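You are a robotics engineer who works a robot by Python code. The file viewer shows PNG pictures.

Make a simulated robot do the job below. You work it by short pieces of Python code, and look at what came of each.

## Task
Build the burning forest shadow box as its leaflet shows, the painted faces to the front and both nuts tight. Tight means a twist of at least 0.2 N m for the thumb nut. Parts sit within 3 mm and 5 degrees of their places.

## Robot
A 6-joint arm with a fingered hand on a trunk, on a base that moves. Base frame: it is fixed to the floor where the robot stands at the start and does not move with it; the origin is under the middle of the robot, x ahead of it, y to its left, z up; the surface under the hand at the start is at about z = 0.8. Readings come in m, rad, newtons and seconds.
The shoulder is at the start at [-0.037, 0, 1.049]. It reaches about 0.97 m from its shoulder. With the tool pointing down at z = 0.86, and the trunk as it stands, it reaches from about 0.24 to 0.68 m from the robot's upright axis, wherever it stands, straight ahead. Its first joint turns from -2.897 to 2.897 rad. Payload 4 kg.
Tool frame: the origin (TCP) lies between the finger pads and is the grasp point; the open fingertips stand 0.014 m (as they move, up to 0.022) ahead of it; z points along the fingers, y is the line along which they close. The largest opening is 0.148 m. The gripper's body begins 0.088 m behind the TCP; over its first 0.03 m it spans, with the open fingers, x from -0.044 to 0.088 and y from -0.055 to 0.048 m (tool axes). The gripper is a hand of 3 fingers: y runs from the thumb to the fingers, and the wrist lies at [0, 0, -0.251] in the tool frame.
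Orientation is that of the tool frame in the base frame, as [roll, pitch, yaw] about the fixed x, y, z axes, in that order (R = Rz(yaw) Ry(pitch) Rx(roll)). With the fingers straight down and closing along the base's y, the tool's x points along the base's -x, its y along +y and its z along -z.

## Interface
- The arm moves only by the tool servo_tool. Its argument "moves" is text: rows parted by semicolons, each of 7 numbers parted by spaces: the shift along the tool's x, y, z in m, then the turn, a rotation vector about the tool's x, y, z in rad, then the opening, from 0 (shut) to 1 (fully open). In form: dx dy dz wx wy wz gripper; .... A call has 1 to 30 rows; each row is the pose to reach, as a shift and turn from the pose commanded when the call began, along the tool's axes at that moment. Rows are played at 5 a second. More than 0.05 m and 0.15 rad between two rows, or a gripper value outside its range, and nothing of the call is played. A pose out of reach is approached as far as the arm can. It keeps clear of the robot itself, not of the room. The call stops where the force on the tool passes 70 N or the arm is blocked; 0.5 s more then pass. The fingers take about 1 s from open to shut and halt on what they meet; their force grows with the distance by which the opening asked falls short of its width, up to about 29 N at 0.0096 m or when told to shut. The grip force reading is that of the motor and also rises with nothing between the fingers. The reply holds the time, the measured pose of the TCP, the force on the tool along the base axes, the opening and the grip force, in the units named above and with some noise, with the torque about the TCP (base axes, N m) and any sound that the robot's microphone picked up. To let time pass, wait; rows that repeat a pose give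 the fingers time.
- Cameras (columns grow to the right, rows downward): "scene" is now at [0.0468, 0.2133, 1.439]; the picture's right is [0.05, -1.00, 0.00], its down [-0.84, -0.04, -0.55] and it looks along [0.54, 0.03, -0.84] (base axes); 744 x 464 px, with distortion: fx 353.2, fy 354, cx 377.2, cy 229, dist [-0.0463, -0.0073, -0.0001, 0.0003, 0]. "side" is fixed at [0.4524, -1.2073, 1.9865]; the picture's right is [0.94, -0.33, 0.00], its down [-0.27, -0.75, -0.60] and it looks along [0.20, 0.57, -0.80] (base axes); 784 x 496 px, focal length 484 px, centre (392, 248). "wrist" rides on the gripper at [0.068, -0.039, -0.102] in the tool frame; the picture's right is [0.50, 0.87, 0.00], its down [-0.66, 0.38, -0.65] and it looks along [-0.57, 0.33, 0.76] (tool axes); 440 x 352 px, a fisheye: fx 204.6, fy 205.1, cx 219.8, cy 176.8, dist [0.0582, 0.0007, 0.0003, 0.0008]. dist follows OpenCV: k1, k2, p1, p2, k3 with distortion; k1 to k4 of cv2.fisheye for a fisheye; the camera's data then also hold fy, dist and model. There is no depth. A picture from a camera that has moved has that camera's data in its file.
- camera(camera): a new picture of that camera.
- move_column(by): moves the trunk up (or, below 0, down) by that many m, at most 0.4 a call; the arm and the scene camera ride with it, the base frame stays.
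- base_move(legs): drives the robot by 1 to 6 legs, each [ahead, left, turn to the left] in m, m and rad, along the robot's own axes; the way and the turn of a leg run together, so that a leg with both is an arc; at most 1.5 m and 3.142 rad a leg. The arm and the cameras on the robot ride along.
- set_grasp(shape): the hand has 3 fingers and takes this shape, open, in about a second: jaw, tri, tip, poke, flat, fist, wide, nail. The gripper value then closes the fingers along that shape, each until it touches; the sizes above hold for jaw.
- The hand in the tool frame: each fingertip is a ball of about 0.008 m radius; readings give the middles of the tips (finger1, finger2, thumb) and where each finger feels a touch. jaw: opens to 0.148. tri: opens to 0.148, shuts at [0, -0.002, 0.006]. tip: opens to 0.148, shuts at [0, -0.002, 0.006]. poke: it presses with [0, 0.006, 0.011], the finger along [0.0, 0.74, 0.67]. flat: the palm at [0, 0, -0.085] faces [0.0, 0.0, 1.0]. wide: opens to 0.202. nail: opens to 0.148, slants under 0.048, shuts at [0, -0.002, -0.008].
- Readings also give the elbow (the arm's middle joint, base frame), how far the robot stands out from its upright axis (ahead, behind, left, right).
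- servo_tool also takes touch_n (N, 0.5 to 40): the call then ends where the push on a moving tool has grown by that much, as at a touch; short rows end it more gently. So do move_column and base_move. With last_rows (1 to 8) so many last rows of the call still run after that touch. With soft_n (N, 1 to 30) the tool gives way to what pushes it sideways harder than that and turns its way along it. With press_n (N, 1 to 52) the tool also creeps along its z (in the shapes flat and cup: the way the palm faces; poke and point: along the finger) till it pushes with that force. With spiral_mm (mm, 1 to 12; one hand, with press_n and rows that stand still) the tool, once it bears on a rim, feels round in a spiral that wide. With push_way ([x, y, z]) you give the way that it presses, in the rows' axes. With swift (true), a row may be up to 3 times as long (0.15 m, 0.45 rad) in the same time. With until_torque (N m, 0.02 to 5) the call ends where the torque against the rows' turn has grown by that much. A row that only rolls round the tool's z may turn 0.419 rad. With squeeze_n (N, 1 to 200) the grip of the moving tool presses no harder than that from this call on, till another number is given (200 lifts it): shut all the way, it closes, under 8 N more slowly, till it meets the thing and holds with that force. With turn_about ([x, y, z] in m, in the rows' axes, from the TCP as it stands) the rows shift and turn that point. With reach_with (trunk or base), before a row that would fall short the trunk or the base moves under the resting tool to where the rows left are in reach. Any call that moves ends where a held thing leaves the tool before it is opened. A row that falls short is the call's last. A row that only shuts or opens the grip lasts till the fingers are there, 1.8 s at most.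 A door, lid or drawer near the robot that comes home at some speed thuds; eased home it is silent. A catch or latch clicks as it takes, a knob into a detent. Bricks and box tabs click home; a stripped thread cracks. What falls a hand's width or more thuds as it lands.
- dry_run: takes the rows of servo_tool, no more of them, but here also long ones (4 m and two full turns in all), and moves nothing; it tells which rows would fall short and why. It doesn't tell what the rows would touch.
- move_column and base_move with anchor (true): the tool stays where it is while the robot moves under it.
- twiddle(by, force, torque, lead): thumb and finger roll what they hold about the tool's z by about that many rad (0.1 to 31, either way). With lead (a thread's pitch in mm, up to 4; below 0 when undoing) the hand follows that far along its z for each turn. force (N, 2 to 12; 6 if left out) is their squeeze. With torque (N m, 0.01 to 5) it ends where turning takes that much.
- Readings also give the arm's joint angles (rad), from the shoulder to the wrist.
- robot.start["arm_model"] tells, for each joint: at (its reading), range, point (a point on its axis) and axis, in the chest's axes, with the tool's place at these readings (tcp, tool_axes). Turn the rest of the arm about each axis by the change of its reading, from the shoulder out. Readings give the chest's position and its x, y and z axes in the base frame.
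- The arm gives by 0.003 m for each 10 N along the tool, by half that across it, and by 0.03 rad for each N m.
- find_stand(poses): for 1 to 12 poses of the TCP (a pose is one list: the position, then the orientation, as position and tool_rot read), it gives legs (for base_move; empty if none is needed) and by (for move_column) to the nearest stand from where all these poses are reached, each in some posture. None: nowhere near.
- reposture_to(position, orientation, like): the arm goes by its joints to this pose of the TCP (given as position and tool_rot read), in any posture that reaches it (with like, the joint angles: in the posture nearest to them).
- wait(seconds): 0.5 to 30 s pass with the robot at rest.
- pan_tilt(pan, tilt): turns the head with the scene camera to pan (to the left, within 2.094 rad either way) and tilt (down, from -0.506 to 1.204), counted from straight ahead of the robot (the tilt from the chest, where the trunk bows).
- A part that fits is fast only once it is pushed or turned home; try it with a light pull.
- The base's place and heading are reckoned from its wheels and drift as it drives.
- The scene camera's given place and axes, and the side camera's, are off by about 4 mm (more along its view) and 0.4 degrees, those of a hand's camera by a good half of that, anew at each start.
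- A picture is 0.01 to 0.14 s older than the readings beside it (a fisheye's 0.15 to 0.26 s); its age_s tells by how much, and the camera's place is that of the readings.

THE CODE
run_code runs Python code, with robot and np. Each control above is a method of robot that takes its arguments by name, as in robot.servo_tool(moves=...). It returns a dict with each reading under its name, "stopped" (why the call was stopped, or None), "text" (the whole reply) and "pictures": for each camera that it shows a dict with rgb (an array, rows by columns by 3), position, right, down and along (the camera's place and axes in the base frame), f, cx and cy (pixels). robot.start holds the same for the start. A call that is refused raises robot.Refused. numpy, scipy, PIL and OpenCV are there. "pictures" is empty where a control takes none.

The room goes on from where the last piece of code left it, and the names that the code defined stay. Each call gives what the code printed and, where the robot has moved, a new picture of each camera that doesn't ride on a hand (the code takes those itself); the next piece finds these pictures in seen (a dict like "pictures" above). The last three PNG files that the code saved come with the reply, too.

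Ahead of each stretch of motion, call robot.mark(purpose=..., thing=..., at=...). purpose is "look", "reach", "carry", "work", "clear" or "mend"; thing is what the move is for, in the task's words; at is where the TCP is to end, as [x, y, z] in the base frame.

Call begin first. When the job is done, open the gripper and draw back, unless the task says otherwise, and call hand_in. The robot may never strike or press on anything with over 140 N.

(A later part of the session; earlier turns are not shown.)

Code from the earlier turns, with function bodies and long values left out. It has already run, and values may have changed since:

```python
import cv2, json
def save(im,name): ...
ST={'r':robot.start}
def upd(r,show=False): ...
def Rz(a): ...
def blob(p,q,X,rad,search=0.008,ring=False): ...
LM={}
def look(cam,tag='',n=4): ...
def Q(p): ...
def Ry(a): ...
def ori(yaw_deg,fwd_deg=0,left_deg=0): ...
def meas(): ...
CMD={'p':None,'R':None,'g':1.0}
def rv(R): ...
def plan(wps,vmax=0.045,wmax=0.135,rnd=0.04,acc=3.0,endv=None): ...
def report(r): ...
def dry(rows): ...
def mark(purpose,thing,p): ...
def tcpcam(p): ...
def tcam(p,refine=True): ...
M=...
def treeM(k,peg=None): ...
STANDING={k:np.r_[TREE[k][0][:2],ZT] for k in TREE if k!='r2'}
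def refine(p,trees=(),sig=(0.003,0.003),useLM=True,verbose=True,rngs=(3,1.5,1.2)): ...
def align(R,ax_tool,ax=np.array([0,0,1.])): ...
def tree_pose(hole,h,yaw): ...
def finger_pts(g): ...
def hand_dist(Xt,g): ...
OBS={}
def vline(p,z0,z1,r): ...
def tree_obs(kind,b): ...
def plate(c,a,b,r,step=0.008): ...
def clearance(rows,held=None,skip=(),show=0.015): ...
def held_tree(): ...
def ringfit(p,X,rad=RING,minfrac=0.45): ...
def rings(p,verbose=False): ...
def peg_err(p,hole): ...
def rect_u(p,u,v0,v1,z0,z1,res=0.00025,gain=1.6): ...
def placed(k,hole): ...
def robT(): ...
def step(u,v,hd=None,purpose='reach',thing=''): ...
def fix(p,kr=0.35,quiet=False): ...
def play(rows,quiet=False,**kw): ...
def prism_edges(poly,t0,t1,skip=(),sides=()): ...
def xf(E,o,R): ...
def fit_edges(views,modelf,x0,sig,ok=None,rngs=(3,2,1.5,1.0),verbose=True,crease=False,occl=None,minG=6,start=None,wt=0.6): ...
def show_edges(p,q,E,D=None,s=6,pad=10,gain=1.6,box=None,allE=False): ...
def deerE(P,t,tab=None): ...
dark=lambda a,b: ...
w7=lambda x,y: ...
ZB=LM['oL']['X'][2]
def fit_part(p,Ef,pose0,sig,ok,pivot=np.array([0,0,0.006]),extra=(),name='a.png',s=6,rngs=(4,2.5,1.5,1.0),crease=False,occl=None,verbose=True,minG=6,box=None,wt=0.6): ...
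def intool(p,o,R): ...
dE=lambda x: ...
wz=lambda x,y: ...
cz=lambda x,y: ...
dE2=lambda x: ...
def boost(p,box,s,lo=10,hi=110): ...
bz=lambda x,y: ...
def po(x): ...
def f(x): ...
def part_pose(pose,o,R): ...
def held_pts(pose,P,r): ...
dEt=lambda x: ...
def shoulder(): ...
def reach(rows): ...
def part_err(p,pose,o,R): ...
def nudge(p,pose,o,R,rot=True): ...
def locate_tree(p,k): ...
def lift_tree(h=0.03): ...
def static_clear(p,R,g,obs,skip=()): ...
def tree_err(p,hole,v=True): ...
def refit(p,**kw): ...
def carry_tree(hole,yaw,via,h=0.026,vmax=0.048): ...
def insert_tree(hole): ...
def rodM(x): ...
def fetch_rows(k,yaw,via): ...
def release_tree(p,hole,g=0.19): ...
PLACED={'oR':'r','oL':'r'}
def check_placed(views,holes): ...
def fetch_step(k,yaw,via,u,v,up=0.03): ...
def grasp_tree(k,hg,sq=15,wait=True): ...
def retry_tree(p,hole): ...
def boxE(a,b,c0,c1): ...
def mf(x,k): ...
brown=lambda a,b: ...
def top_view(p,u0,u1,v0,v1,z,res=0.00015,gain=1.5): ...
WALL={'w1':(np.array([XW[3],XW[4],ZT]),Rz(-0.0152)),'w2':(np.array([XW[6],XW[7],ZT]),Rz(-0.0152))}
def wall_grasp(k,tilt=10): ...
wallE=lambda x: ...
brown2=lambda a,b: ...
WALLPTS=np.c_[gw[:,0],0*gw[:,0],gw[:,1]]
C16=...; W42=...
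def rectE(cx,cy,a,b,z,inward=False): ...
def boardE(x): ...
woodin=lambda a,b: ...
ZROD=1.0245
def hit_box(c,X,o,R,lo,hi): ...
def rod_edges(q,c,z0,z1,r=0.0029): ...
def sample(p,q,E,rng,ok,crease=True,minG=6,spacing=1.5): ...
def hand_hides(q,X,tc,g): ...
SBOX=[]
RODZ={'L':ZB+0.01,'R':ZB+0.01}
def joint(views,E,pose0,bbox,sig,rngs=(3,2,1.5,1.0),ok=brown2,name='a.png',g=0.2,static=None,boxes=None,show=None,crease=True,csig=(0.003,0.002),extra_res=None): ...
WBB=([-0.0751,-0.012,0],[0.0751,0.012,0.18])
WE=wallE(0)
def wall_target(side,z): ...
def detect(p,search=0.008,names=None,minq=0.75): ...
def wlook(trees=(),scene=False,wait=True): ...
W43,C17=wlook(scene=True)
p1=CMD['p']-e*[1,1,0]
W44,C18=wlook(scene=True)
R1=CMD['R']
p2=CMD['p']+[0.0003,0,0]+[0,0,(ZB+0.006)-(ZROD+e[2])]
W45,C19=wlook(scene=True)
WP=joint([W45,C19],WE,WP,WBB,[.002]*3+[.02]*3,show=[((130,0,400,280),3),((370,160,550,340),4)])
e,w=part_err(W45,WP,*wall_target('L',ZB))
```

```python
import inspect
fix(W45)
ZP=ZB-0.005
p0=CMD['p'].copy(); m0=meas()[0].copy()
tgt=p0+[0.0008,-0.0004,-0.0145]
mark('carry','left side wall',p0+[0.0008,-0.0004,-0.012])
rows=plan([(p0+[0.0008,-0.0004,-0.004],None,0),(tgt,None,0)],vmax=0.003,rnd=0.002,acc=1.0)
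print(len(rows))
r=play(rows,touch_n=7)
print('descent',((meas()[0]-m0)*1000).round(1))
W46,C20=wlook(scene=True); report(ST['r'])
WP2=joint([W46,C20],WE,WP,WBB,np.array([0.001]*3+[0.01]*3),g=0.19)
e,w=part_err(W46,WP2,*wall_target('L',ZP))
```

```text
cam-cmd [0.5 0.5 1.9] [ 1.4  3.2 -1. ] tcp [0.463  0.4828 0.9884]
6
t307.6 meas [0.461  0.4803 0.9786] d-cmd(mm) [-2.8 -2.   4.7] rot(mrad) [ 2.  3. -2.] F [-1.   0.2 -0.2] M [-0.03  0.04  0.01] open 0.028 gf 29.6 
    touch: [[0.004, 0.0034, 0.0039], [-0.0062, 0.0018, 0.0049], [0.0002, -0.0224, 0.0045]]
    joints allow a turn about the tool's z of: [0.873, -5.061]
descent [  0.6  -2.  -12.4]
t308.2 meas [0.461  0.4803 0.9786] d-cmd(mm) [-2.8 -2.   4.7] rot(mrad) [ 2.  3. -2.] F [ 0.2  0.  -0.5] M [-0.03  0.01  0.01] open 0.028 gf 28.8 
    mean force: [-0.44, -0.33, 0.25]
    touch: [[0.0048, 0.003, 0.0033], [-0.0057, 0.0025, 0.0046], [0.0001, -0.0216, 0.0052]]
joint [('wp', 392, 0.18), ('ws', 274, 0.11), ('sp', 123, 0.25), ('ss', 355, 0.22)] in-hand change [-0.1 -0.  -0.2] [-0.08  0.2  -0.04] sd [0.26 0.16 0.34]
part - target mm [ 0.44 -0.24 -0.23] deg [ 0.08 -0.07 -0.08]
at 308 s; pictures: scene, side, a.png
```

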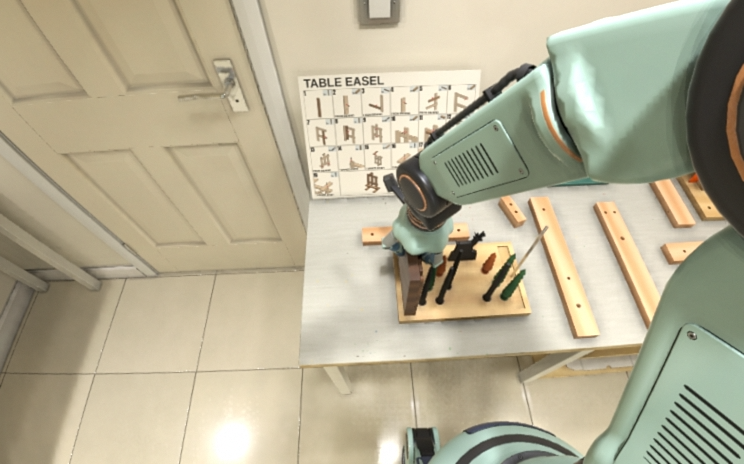

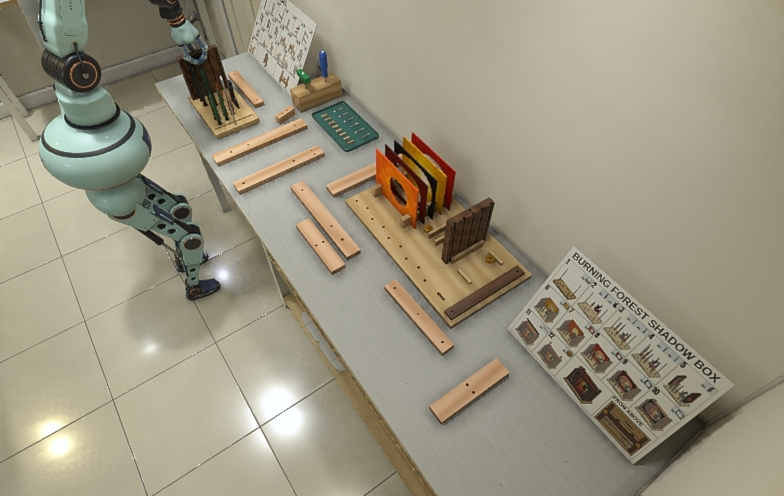

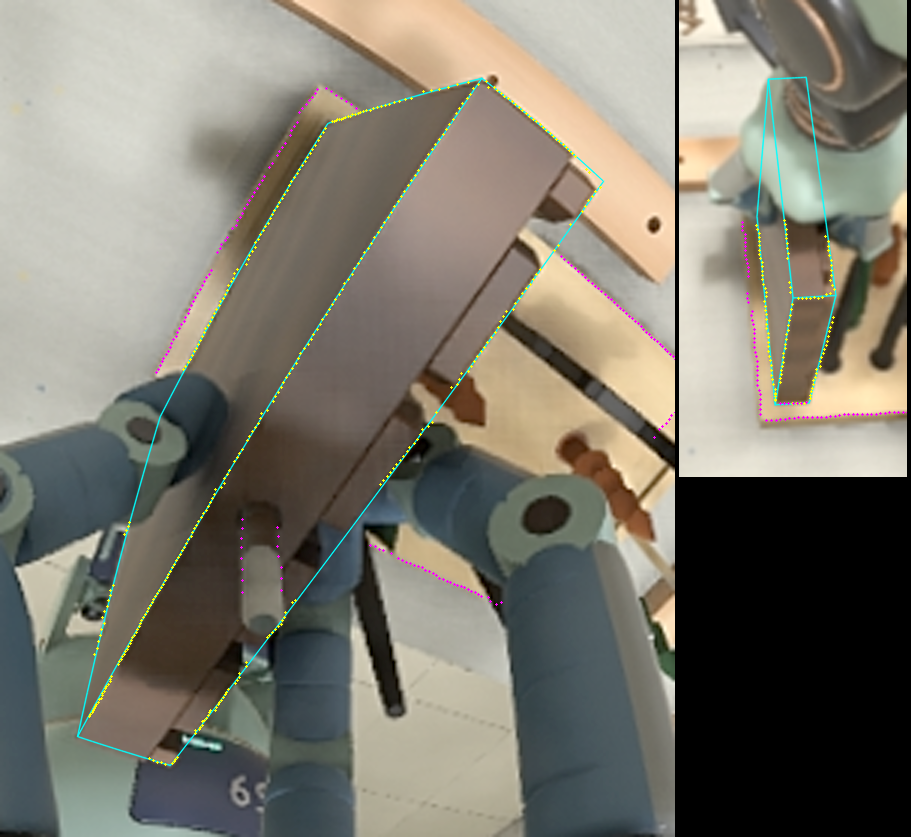

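```python
m0=meas()[0].copy()
mark('work','left side wall',CMD['p']-[0,0,0.001])
p0=CMD['p'].copy()
r=play([(p0-[0,0,0.001],CMD['R'],0),(p0-[0,0,0.002],CMD['R'],0)],touch_n=6)
print('descent',((meas()[0]-m0)*1000).round(1))
a,Rt=tcpcam(W46); WL=(a+Rt@WP2[0],Rt@WP2[1]); print(WL)
for g in (0.3,0.35,0.4,0.45): print(g,static_clear(a,Rt,g,OBS,skip=('rodL',)))
print(WALLPTS.shape, WALLPTS.min(0),WALLPTS.max(0)); print(OBS['w2'][0].shape,OBS['w2'][1][:3])
```

```text
t308.7 meas [0.4609 0.4805 0.9784] d-cmd(mm) [-2.9 -1.9  6.5] rot(mrad) [ 2.  3. -2.] F [-0.2  0.3  5.7] M [-0.04  0.   -0.01] open 0.0284 gf 28.7 
    touch: [[0.0033, 0.0025, 0.0045], [-0.0062, 0.002, 0.0054], [0.0004, -0.0218, 0.0053]]
    joints allow a turn about the tool's z of: [0.873, -5.061]
descent [-0.1  0.1 -0.2]
(array([0.4653, 0.4912, 0.8194]), array([[ 1.    , -0.0087, -0.0011],
       [ 0.0087,  1.    , -0.0015],
       [ 0.0012,  0.0014,  1.    ]]))
0.3 (np.float64(-0.0067453837142966745), 'kL1', 'f2')
0.35 (np.float64(-0.006121230165549689), 'kL1', 'f2')
0.4 (np.float64(-0.0049410963348355255), 'kL1', 'f2')
0.45 (np.float64(-0.004753070618345042), 'kL1', 'f2')
(300, 3) [-0.063  0.     0.012] [0.063 0.    0.164]
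(638, 3) [0.012 0.012 0.012]
at 309 s; pictures: scene, side
```

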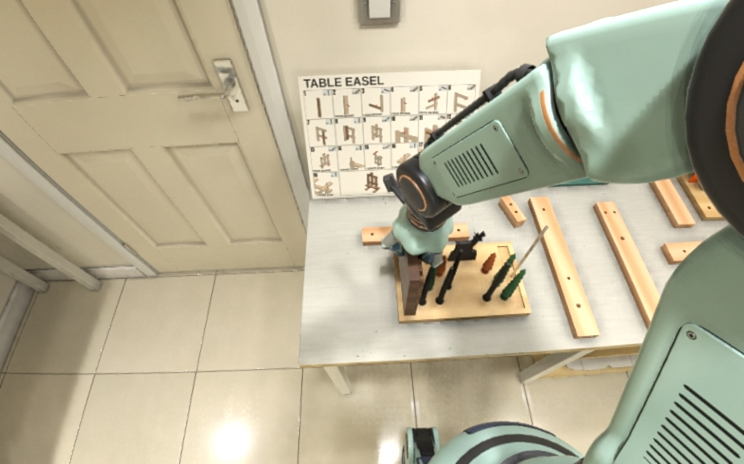

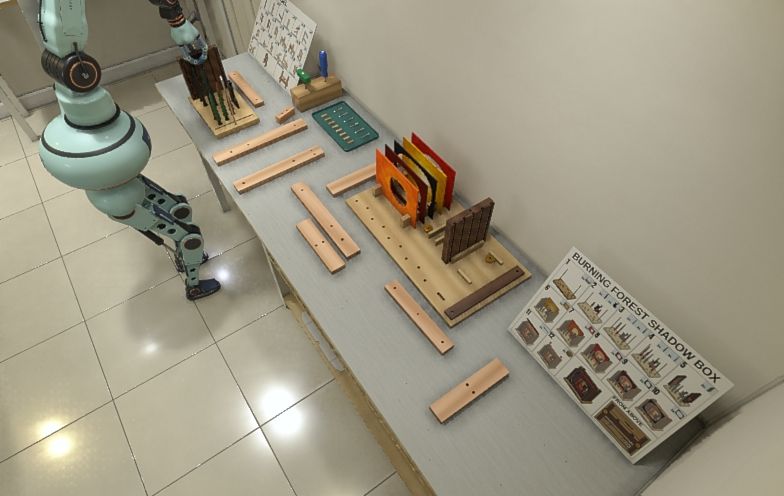

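```python
for k in ('kL1','kL2','gL','kM','oL'):
    X,r_=OBS[k]; print(k,X[0],r_[:6].round(4),X[:,2].max(), STANDING[k])
print(a,Rt)
tips=np.array(ST['r']['fingertips'])@Rt.T+a; print(tips)
for g in (0.2,0.25,0.3,0.35):
    fp=finger_pts(g); e_=np.array([np.cos(np.radians(150)),np.sin(np.radians(150)),0]); print(g,[(a+Rt@(e_*r+[0,0,z])).round(4) for r,z in fp[2:]])
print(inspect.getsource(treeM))
M=treeM('kL1'); print(M.shape,M[:,0].min(0),M[:,0].max(0))
```

```text
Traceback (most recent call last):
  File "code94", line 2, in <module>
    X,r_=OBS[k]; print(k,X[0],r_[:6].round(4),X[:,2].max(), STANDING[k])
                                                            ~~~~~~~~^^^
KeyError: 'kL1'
at 309 s; pictures: none, as the robot has not moved
```

```python
for k in ('kL1','kL2','gL','kM','oL','kR','gR','gF','oR'):
    X,r_=OBS[k]; print(k,X[0],r_[:8].round(4),X[:,2].max())
print(a,Rt)
tips=np.array(ST['r']['fingertips'])@Rt.T+a; print(tips)
for g in (0.2,0.25,0.3,0.35):
    fp=finger_pts(g); e_=np.array([np.cos(np.radians(150)),np.sin(np.radians(150)),0]); print(g,[(a+Rt@(e_*r+[0,0,z])).round(4) for r,z in fp[2:]])
print(PLACED)
```

```text
kL1 [0.4172 0.4618 0.9835] [0.0029 0.0031 0.0032 0.0034 0.0035 0.0037 0.0038 0.004 ] 0.9834984663068203
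kL2 [0.4177 0.4237 0.9835] [0.0029 0.0031 0.0032 0.0034 0.0035 0.0037 0.0038 0.004 ] 0.9834984663068203
gL [0.4495 0.4442 0.9591] [0.0005 0.0019 0.0034 0.0048 0.0062 0.0064 0.0066 0.0068] 0.9591467088022365
kM [0.4498 0.4022 0.9835] [0.0029 0.0031 0.0032 0.0034 0.0035 0.0037 0.0038 0.004 ] 0.9834984663068203
oL [0.4816 0.4164 0.9102] [0.0005 0.0019 0.0034 0.0048 0.0062 0.0066 0.007  0.0074] 0.9101998967845295
kR [0.4187 0.322  0.9835] [0.0029 0.0031 0.0032 0.0034 0.0035 0.0037 0.0038 0.004 ] 0.9834984663068203
gR [0.4507 0.2942 0.9591] [0.0005 0.0019 0.0034 0.0048 0.0062 0.0064 0.0066 0.0068] 0.9591467088022365
gF [0.4192 0.284  0.9591] [0.0005 0.0019 0.0034 0.0048 0.0062 0.0064 0.0066 0.0068] 0.9591467088022365
oR [0.4826 0.3125 0.9102] [0.0005 0.0019 0.0034 0.0048 0.0062 0.0066 0.007  0.0074] 0.9101998967845295
[0.4636 0.4819 0.976 ] [[ 0.9844  0.0394  0.1714]
 [ 0.041  -0.9991 -0.0057]
 [ 0.1711  0.0127 -0.9852]]
[[0.4687 0.4757 0.9745]
 [0.4573 0.4736 0.9729]
 [0.4638 0.5082 0.9702]]
0.2 [array([0.4261, 0.4595, 0.9842]), array([0.4456, 0.4697, 0.9668])]
0.25 [array([0.4234, 0.4578, 0.9843]), array([0.4425, 0.4677, 0.9663])]
0.3 [array([0.4208, 0.4562, 0.9844]), array([0.4394, 0.4657, 0.9658])]
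0.35 [array([0.4182, 0.4546, 0.9845]), array([0.4363, 0.4637, 0.9653])]
{'oR': 'r', 'oL': 'r', 'gL': 'g', 'kM': 'k', 'gR': 'g', 'kL1': 'k', 'kL2': 'k', 'gF': 'g', 'kR': 'k'}
at 309 s; pictures: none, as the robot has not moved
```

```python
fix(W46); CMD['p']=CMD['p']-[0,0,0.002]   # 2 mm of the command are pressed in
p0=a.copy(); R0=CMD['R'].copy(); R1=Ry(np.radians(10))@R0
print(R1[:,2])
seq=[(p0+[0,0,0.000],R0,0.0),(p0+[0.002,0.0005,0.002],Ry(np.radians(5))@R0,0.0),(p0+[0.004,0.001,0.004],R1,0.0),(p0+[0.0045,0.003,0.005],R1,0.30),(p0+[0.005,0.003,0.009],R1,0.36)]
c0=dict(CMD); CMD['p'],CMD['R'],CMD['g']=seq[-1]
up=plan([(p0+[0.005,0.003,0.085],R1,0.45),(np.array([0.52,0.39,1.135]),ori(-180,8),0.45)],vmax=0.04,acc=2.5)
CMD.update(c0)
for p,R,g in seq[2:]: print(static_clear(p,R,max(g,0.17),OBS,skip=('rodL',)))
rows=seq+up
OBS['wL']=plate(WL[0]+[0,0,0.09],WL[1][:,0]*0.063,[0,0,0.078],0.012)
ST['gmin']=0.17; clearance(rows); ST['gmin']=0; reach(rows)
```

```text
cam-cmd [-0.2 -0.5  4.1] [ 2.2  2.3 -0.1] tcp [0.4636 0.4819 0.976 ]
[-0.0007 -0.0071 -1.    ]
(np.float64(0.0063975490465557824), 'kL1', 'f2')
(np.float64(0.0033816509069044686), 'kL1', 'f2')
(np.float64(0.004254004997207943), 'kL1', 'f2')
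clear: {'rodL': ('-4', 'th', '1/13'), 'kL1': ('-3', 'f2', '1/13'), 'wL': ('-9', 'th', '1/13')}
reach 0.381..0.479 rows 13
at 309 s; pictures: none, as the robot has not moved
```

```python
mark('clear','left side wall',rows[-1][0])
r=play(rows,squeeze_n=2)
C21=look('scene'); detect(C21,0.005); refine(C21,verbose=False); W47=wlook(wait=False)
q=tcam(C21)
save(show_edges(C21,q,xf(WE,*wall_target('L',ZP)),None,s=6,box=(380,200,560,335),gain=1.3),'a.png')
save(cv2.resize(W47['rgb'],None,fx=2,fy=2,interpolation=cv2.INTER_CUBIC),'b.png')
```

```text
t311.7 meas [0.5163 0.3873 1.1357] d-cmd(mm) [-3.7 -2.7  0.7] rot(mrad) [3. 8. 7.] F [ 0.9  0.5 -0.6] M [ 0.04 -0.   -0.02] open 0.0667 gf 0.0 
    joints allow a turn about the tool's z of: [1.222, -4.538]
at 312 s; pictures: scene, side, a.png, b.png
```

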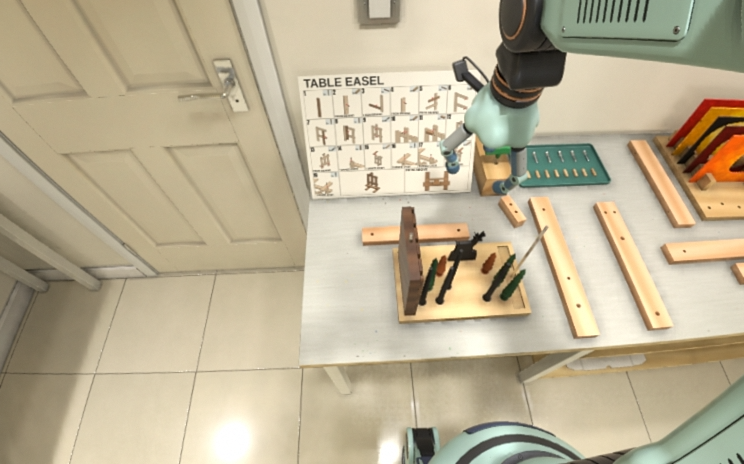

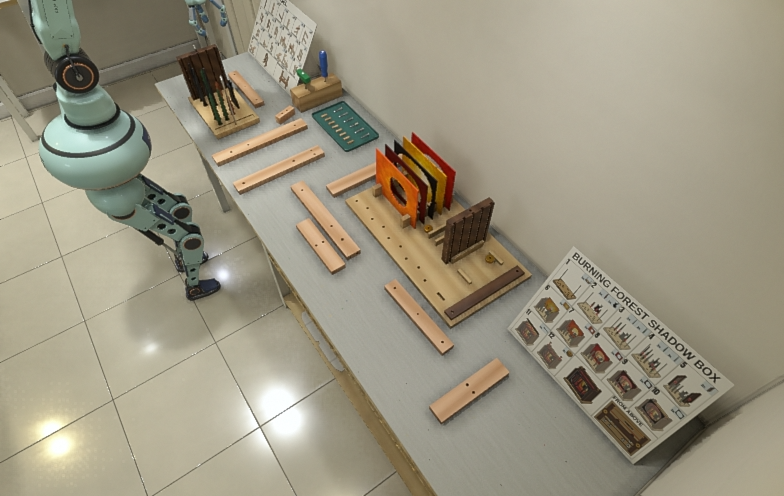

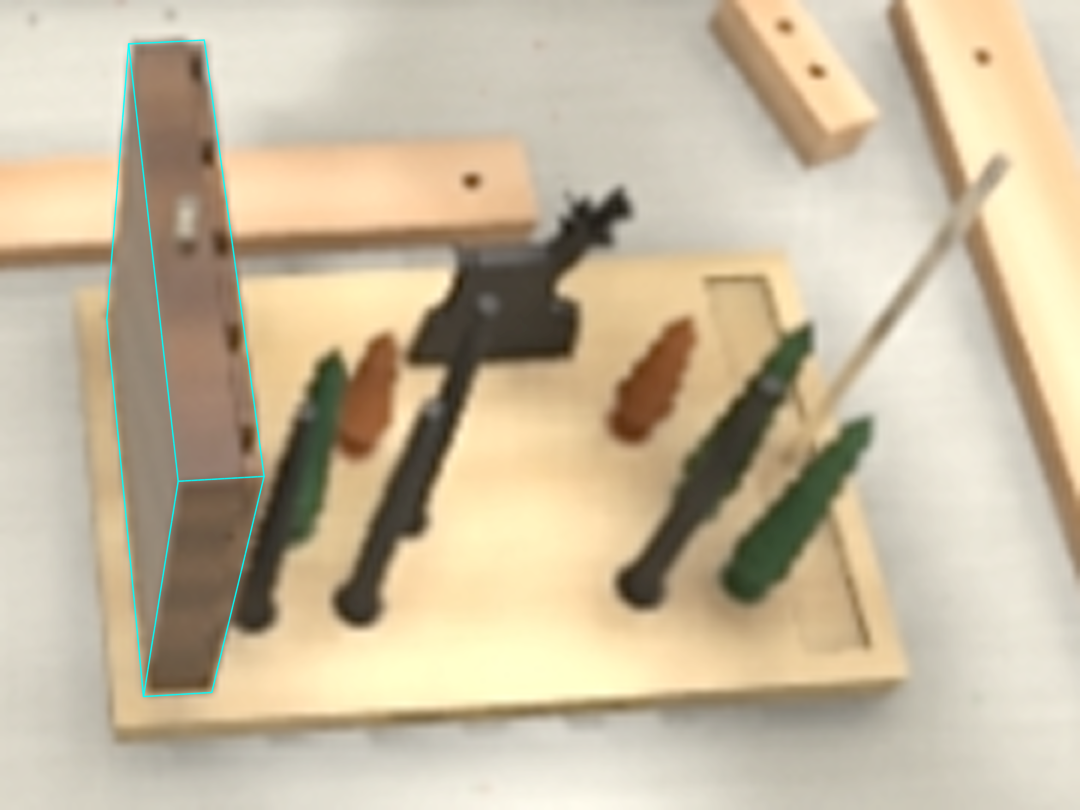

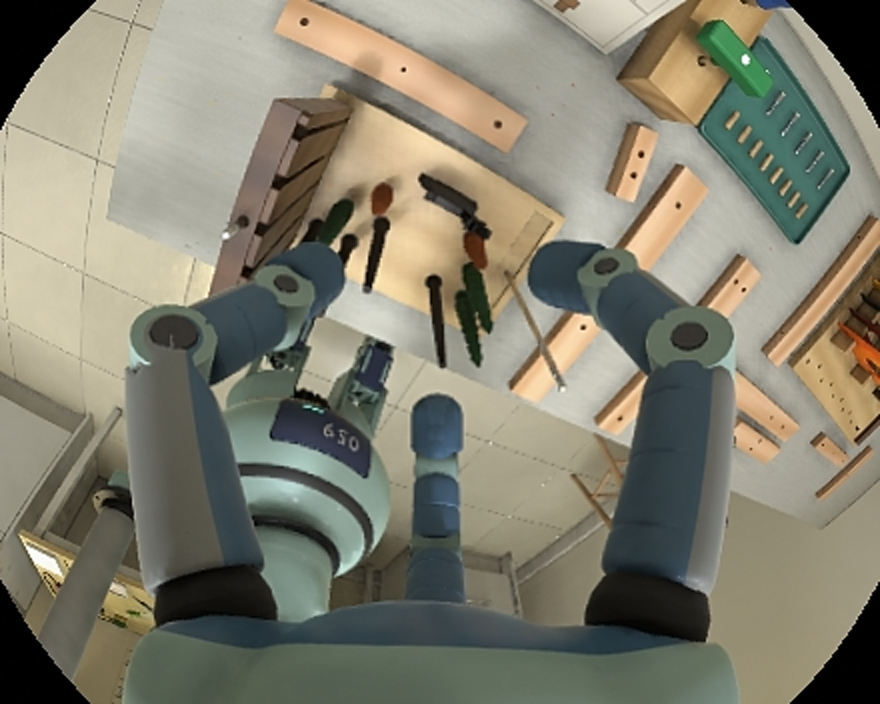

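```python
WLp=wall_target('L',ZP)
SBOX.append((WLp[0],WLp[1],np.array(WBB[0]),np.array(WBB[1]))); RODZ['L']=ZP+0.182
C22=step(0.085,-0.68,None,'reach','right side wall')
print(robT(), shoulder())
q=tcam(C22)
save(show_edges(C22,q,xf(WE,*WALL['w2']),None,s=5,pad=40,gain=1.3),'a.png')
```

```text
drive [ 0.095 -1.032] 0.0 stopped None [0.2346, -0.6116, 0.147] clock 320.9
stand 8 [ 0.0056 -0.0252  0.0326] n 28 med 0.20 max 0.47 robot uv [ 0.0782 -0.6759] hd -0.0974
t321.4 meas [ 0.5117 -0.6462  1.1349] d-cmd(mm) [-5.8  0.1 -0.1] rot(mrad) [1. 7. 8.] F [ 0.8 -0.4 -0.1] M [-0.02 -0.02  0.01] open 0.0667 gf 0.1 
    mean force: [-0.14, 0.05, -0.12]
(array([ 0.0782, -0.6759,  0.    ]), array([[ 0.9953,  0.0972,  0.    ],
       [-0.0972,  0.9953,  0.    ],
       [ 0.    ,  0.    ,  1.    ]])) [ 0.0627 -0.6735  1.1508]
at 321 s; pictures: scene, side, a.png
```

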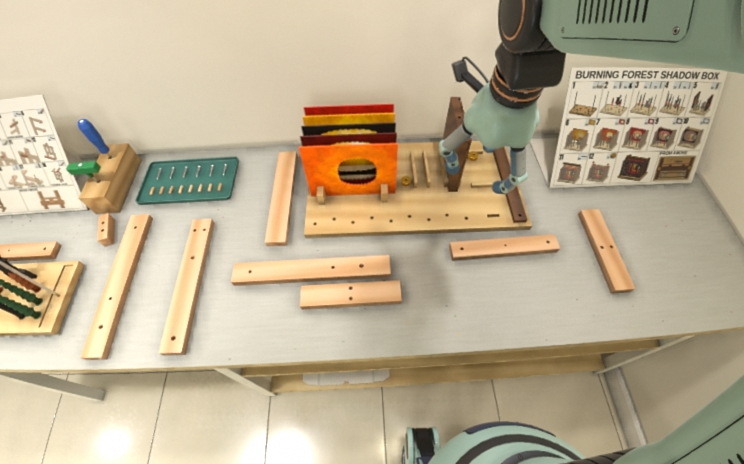

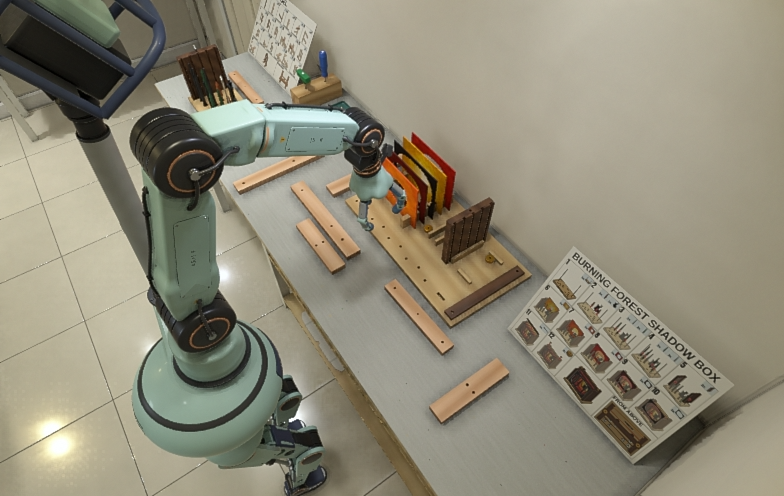

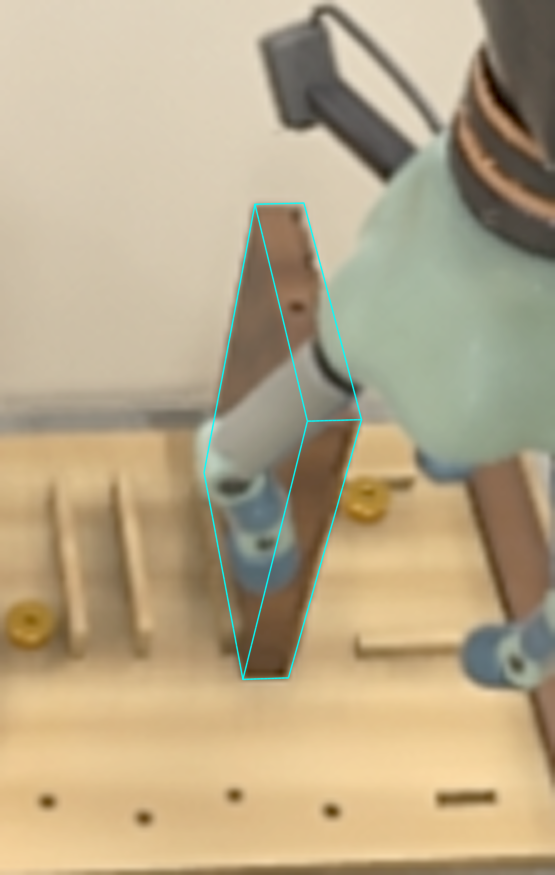

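```python
o2,R2=WALL['w2']; Rg=R2@ori(-180,11); pg=o2+R2@[-0.001,-0.0075,0.156]
pre=pg+[0,0,0.045]
CMD['p']=meas()[0]+[0.002,0,0]
rows=plan([(pre+[-0.03,0,0.035],Rg,0.47),(pre,Rg,0.47)],vmax=0.045,rnd=0.03)
ok=reach(rows); clearance(rows); reach([(pg,Rg,0)]); reach([(pg+[0,0,0.04],Rg,0)])
if ok:
    mark('reach','right side wall',pg); r=play(rows)
    W48,C23=wlook(scene=True); print(list(W48['obs']))
    fix(W48)
    q=tcam(W48)
    save(show_edges(W48,q,xf(WE,*WALL['w2']),None,s=3,box=(0,0,440,352),gain=1.3),'a.png')
```

```text
reach 0.484..0.685 rows 10
clear: {'w2': ('14', 'f2', '10/10')}
reach 0.679..0.679 rows 1
reach 0.684..0.684 rows 1
t323.8 meas [ 0.7847 -0.6955  1.0165] d-cmd(mm) [-0.7  1.9 -1.3] rot(mrad) [ 2. 11.  7.] F [-0.5 -0.2  0.4] M [0.   0.01 0.  ] open 0.0695 gf 0.0 
    joints allow a turn about the tool's z of: [1.396, -4.538]
['F2', 'F3', 'G1', 'G2', 'H1', 'H2', 'H3', 'tk1', 'tk2', 'tg3']
cam-cmd [ 3.   3.  -1.6] [-0.1  9.5  6.4] tcp [ 0.7884 -0.6943  1.0162]
at 324 s; pictures: scene, side, a.png
```

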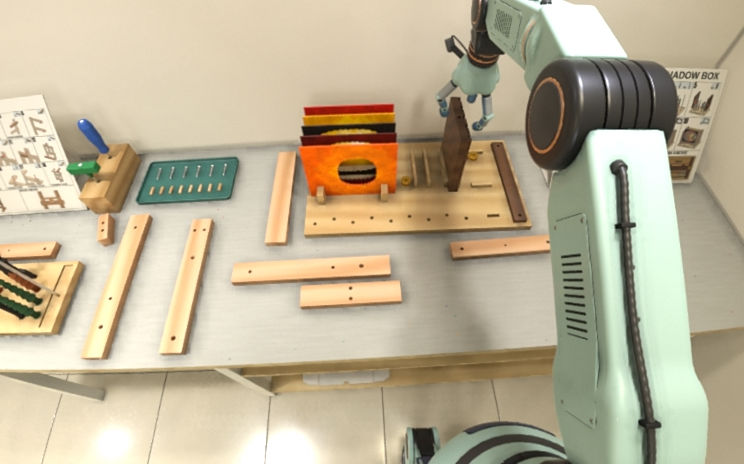

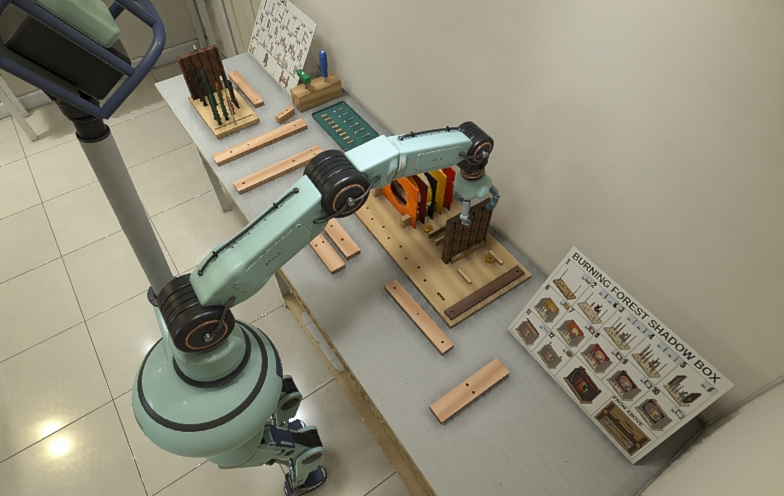

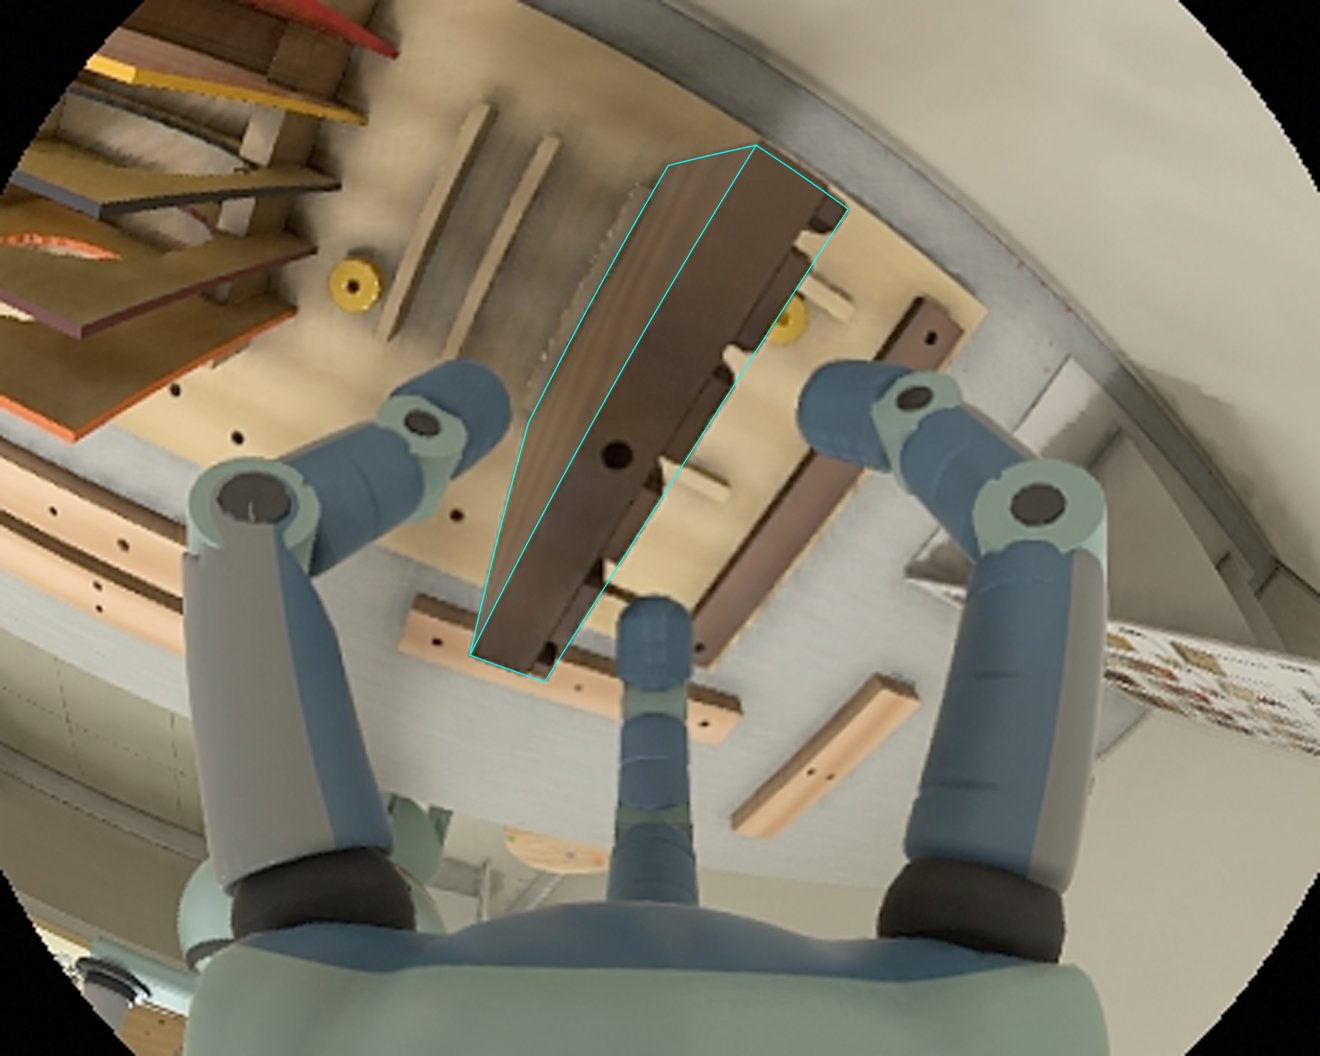

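```python
Rc=CMD['eR'].T@Rg
rows=plan([(pg+[0,0,0.025],Rc,0.45),(pg,Rc,0.42)],vmax=0.02,rnd=0.01,acc=1.5)
clearance(rows)
rows+= [(pg,Rc,0.0)]
r=play(rows,squeeze_n=200)
W49=wlook(); report(ST['r']); print(ST['r']['fingertips'])
WP=intool(W49,*WALL['w2'])
WP=joint([W49],WE,WP,WBB,np.array([0.002]*3+[0.02]*3),g=0.19,static=np.zeros((0,4,3)),boxes=[])
print(WP); part_err(W49,WP,*WALL['w2'])
```

```text
clear: {'w2': ('6', 'f2', '4/4')}
t327.0 meas [ 0.7815 -0.6979  0.972 ] d-cmd(mm) [-3.9 -0.5 -0.8] rot(mrad) [ 0.  6. 10.] F [-0.4 -0.3 -0.8] M [-0.   -0.01 -0.01] open 0.031 gf 0.2 
    touch: [[0.0148, 0.0025, 0.0071], -, [0.0005, -0.0213, 0.0061]]
    joints allow a turn about the tool's z of: [1.396, -4.538]
t327.5 meas [ 0.7814 -0.6977  0.9722] d-cmd(mm) [-4.  -0.3 -0.6] rot(mrad) [ 0.  6. 10.] F [ 0.3 -0.7  0.4] M [ 0.02 -0.03  0.01] open 0.0278 gf 0.0 
    mean force: [0.86, 0.02, 0.15]
    touch: [[0.0098, 0.0022, 0.0081], -, [-0.0002, -0.0211, 0.0064]]
[[0.0099, 0.0075, 0.0077], [-0.0198, 0.0123, 0.0053], [-0.0001, -0.0295, 0.0072]]
joint [('wp', 427, 0.14)] in-hand change [ 0.3 -1.1 -1. ] [-0.3   0.44 -0.14] sd [0.54 0.49 0.74]
(array([-0.0267, -0.0078,  0.1507]), array([[ 0.9831,  0.0028,  0.1833],
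       [ 0.0039, -1.    , -0.0057],
       [ 0.1833,  0.0063, -0.983 ]]))
part - target mm [1.11 0.22 0.96] deg [-0.3  -0.48  0.07]
at 327 s; pictures: scene, side, a.png
```

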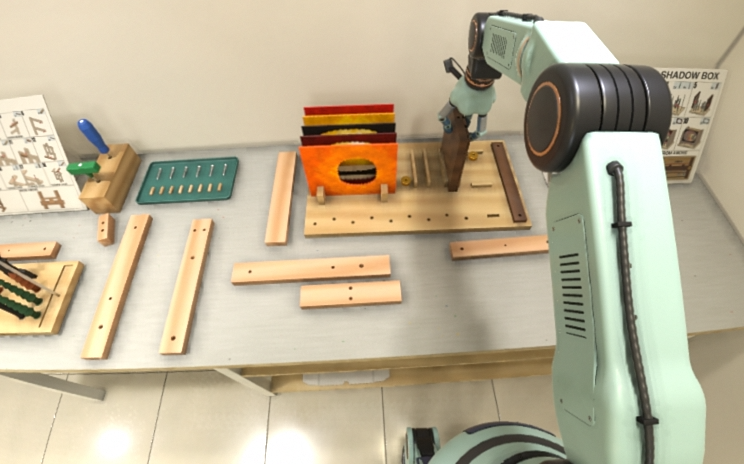

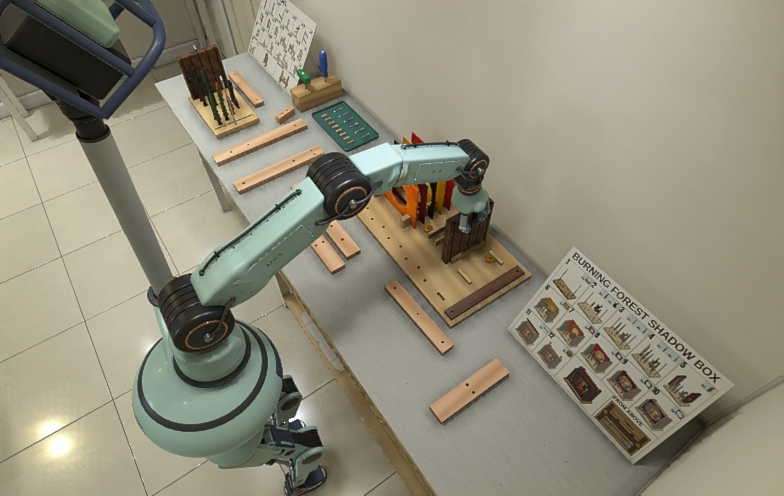

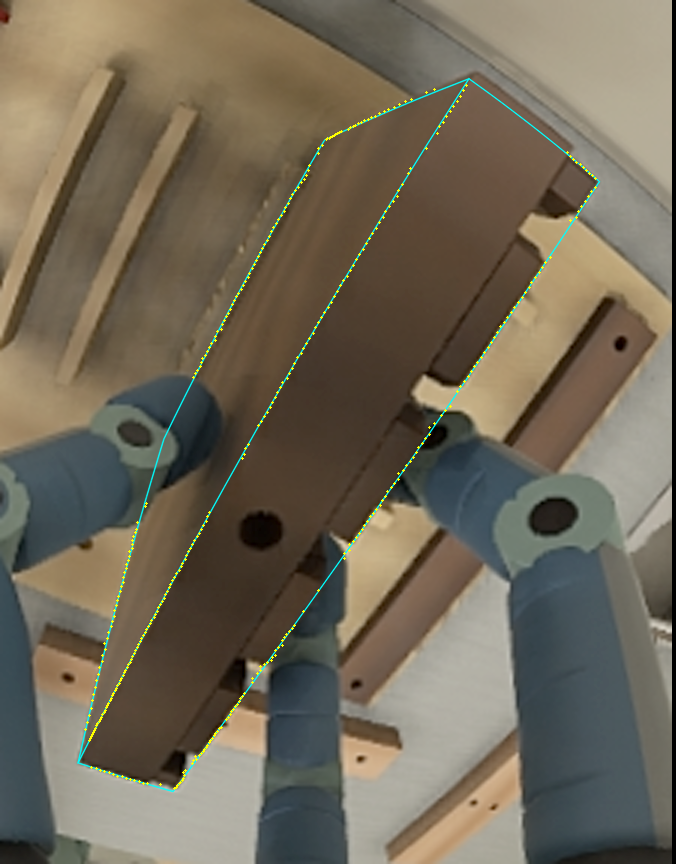

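```python
r=play([(pg,Rc,0.0)]*4,squeeze_n=200); print(r['fingertips'])
```

```text
t329.0 meas [ 0.7801 -0.6975  0.9716] d-cmd(mm) [-5.3 -0.2 -1.2] rot(mrad) [ 0.  7. 14.] F [ 0.5 -0.2 -0.8] M [-0.02 -0.03  0.13] open 0.0262 gf 29.1 
    mean force: [0.46, 0.07, 0.04]
    touch: [[-0.0002, 0.0044, 0.0023], -, [-0.0004, -0.0217, 0.0053]]
    joints allow a turn about the tool's z of: [1.396, -4.538]
[[0.0013, 0.0074, 0.004], [-0.0089, 0.0085, 0.0009], [0.0001, -0.0259, 0.0054]]
at 329 s; pictures: scene, side
```

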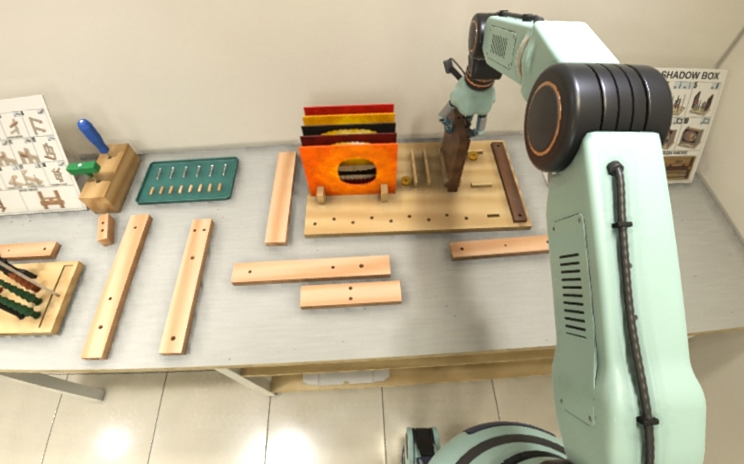

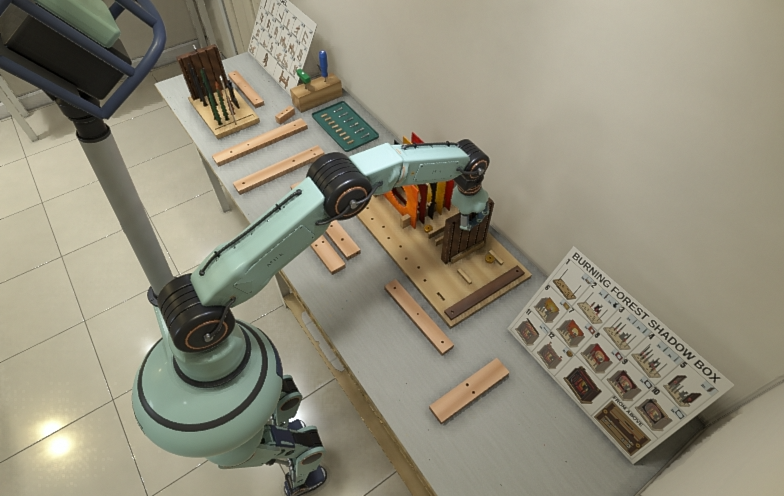

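```python
W50=wlook(wait=False)
WP=joint([W50],WE,WP,WBB,np.array([0.002]*3+[0.02]*3),g=0.19,static=np.zeros((0,4,3)),boxes=[],name='b.png')
part_err(W50,WP,*WALL['w2'])
OBS.pop('w2')
p0=CMD['p'].copy()
mark('carry','right side wall',p0+[0,0,0.04])
rows=plan([(p0+[0,0,0.04],None,0)],vmax=0.009,acc=2)
r=play(rows); print(r['fingertips'])
W51,C24=wlook(scene=True); report(ST['r'])
WP=joint([W51,C24],WE,WP,WBB,np.array([0.002]*3+[0.02]*3),rngs=(5,3,2,1.5,1),g=0.19,static=np.zeros((0,4,3)),boxes=[])
print(WP); part_err(W51,WP,*WALL['w2'])
```

```text
joint [('wp', 431, 0.17)] in-hand change [ 0.5  0.1 -1.2] [-0.42 -0.68  1.43] sd [0.57 0.59 0.74]
part - target mm [-0.83  0.2   1.08] deg [-0.48  0.27 -1.18]
t331.3 meas [ 0.7806 -0.697   1.0139] d-cmd(mm) [-4.8  0.3  1.1] rot(mrad) [-1.  6.  6.] F [ 0.8 -0.  -2.9] M [-0.06 -0.06 -0.01] open 0.026 gf 28.7 
    touch: [-, -, [-0.0002, -0.0215, 0.0053]]
    joints allow a turn about the tool's z of: [1.396, -4.538]
[[-0.0001, 0.0063, 0.0039], [-0.0094, 0.0074, 0.0009], [0.0001, -0.0259, 0.0054]]
t331.8 meas [ 0.7806 -0.697   1.0141] d-cmd(mm) [-4.8  0.3  1.3] rot(mrad) [-1.  6.  6.] F [-0.6 -0.  -3.8] M [0.   0.   0.03] open 0.026 gf 28.8 
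    mean force: [-0.13, -0.07, -3.8]
    touch: [-, -, [-0.0005, -0.0221, 0.0051]]
joint [('wp', 393, 0.16), ('sp', 152, 0.15)] in-hand change [-1.   0.1  0.1] [-0.37  0.28  3.31] sd [0.4  0.23 0.54]
(array([-0.0276, -0.0079,  0.1496]), array([[ 0.9779,  0.0853,  0.1907],
       [ 0.0875, -0.9962, -0.0035],
       [ 0.1897,  0.0201, -0.9816]]))
part - target mm [-1.33  1.83 42.62] deg [-0.28  0.03 -4.97]
at 332 s; pictures: scene, side, b.png, a.png
```

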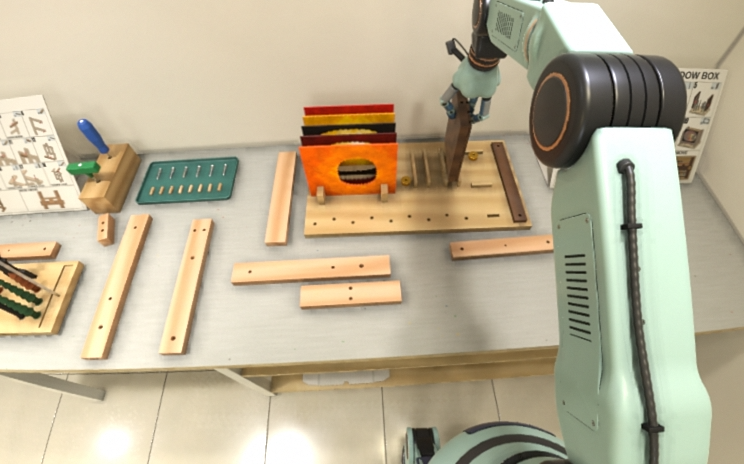

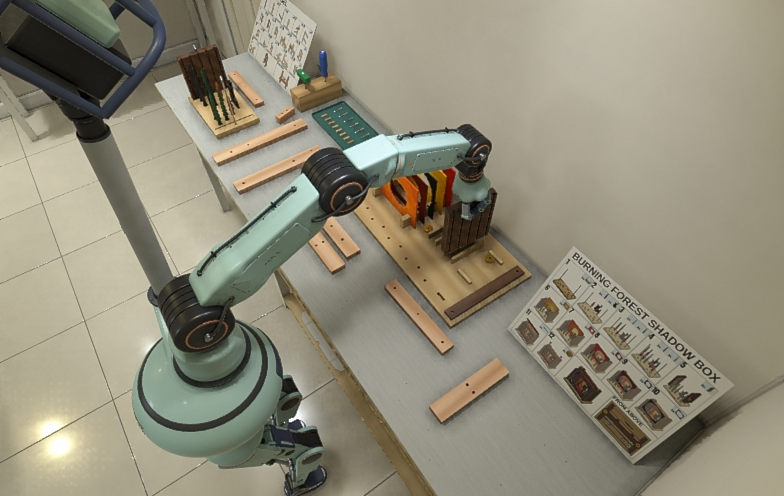

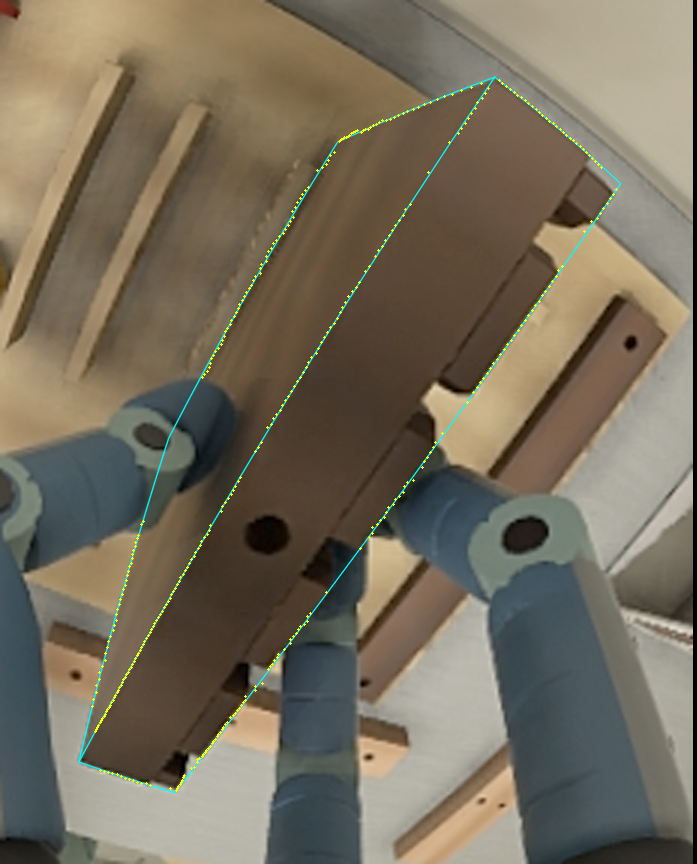

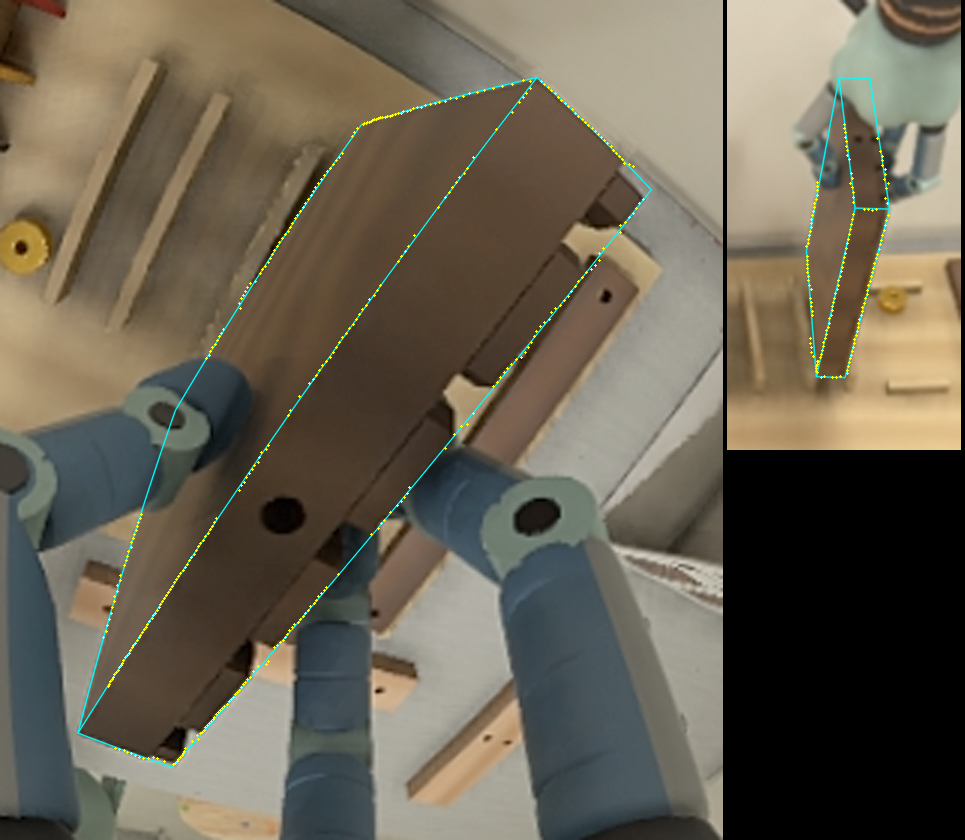

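```python
fix(W51)
held=held_pts(WP,WALLPTS,0.012)
pT,RT_=part_pose(WP,*wall_target('R',ZROD+0.03)); RT_=CMD['eR'].T@RT_
stand=np.array([0.083,0.12,0]); rp=robT()[0]
pe=pT-(stand-rp); print(pT,pe)
p0=CMD['p'].copy(); R0=CMD['R'].copy()
tot=np.pi+rv(Rz(-np.pi)@RT_@R0.T)[2]; print(np.degrees(tot))
wps=[(p0+[-0.02,0,0.04],Rz(0.05)@R0,0)]
for f in (0.33,0.67): wps.append((wps[0][0]+(pe-wps[0][0])*f+[0,-0.025*np.sin(np.pi*f),0.02*np.sin(np.pi*f)],Rz(tot*f)@R0,0))
wps.append((pe,RT_,0))
rows=plan(wps,vmax=0.04,wmax=0.135,rnd=0.05,acc=4)
ok=reach(rows); print(clearance(rows,held,show=0.1)); print(dry(rows))
```

```text
cam-cmd [-1.6  1.6 -1.3] [-1.5  6.9  5.1] tcp [ 0.7838 -0.6957  1.0115]
[0.4678 0.266  1.2065] [ 0.4629 -0.53    1.2065]
186.41471081166432
reach 0.559..0.678 rows 29
clear: {'orange': ('55', 'held', '11/29'), 'dred': ('69', 'held', '10/29'), 'black': ('84', 'held', '9/29')}
0.05505762731991087
would fall short: row 27, 28, 29 (row 27: joint 6 at its end (1 is at the shoulder); short by 0.006 m and 2.217 rad; another posture of the arm reaches the last pose; with reach_with the robot looks for a place from which the rows are in reach)
at 332 s; pictures: scene, side
```

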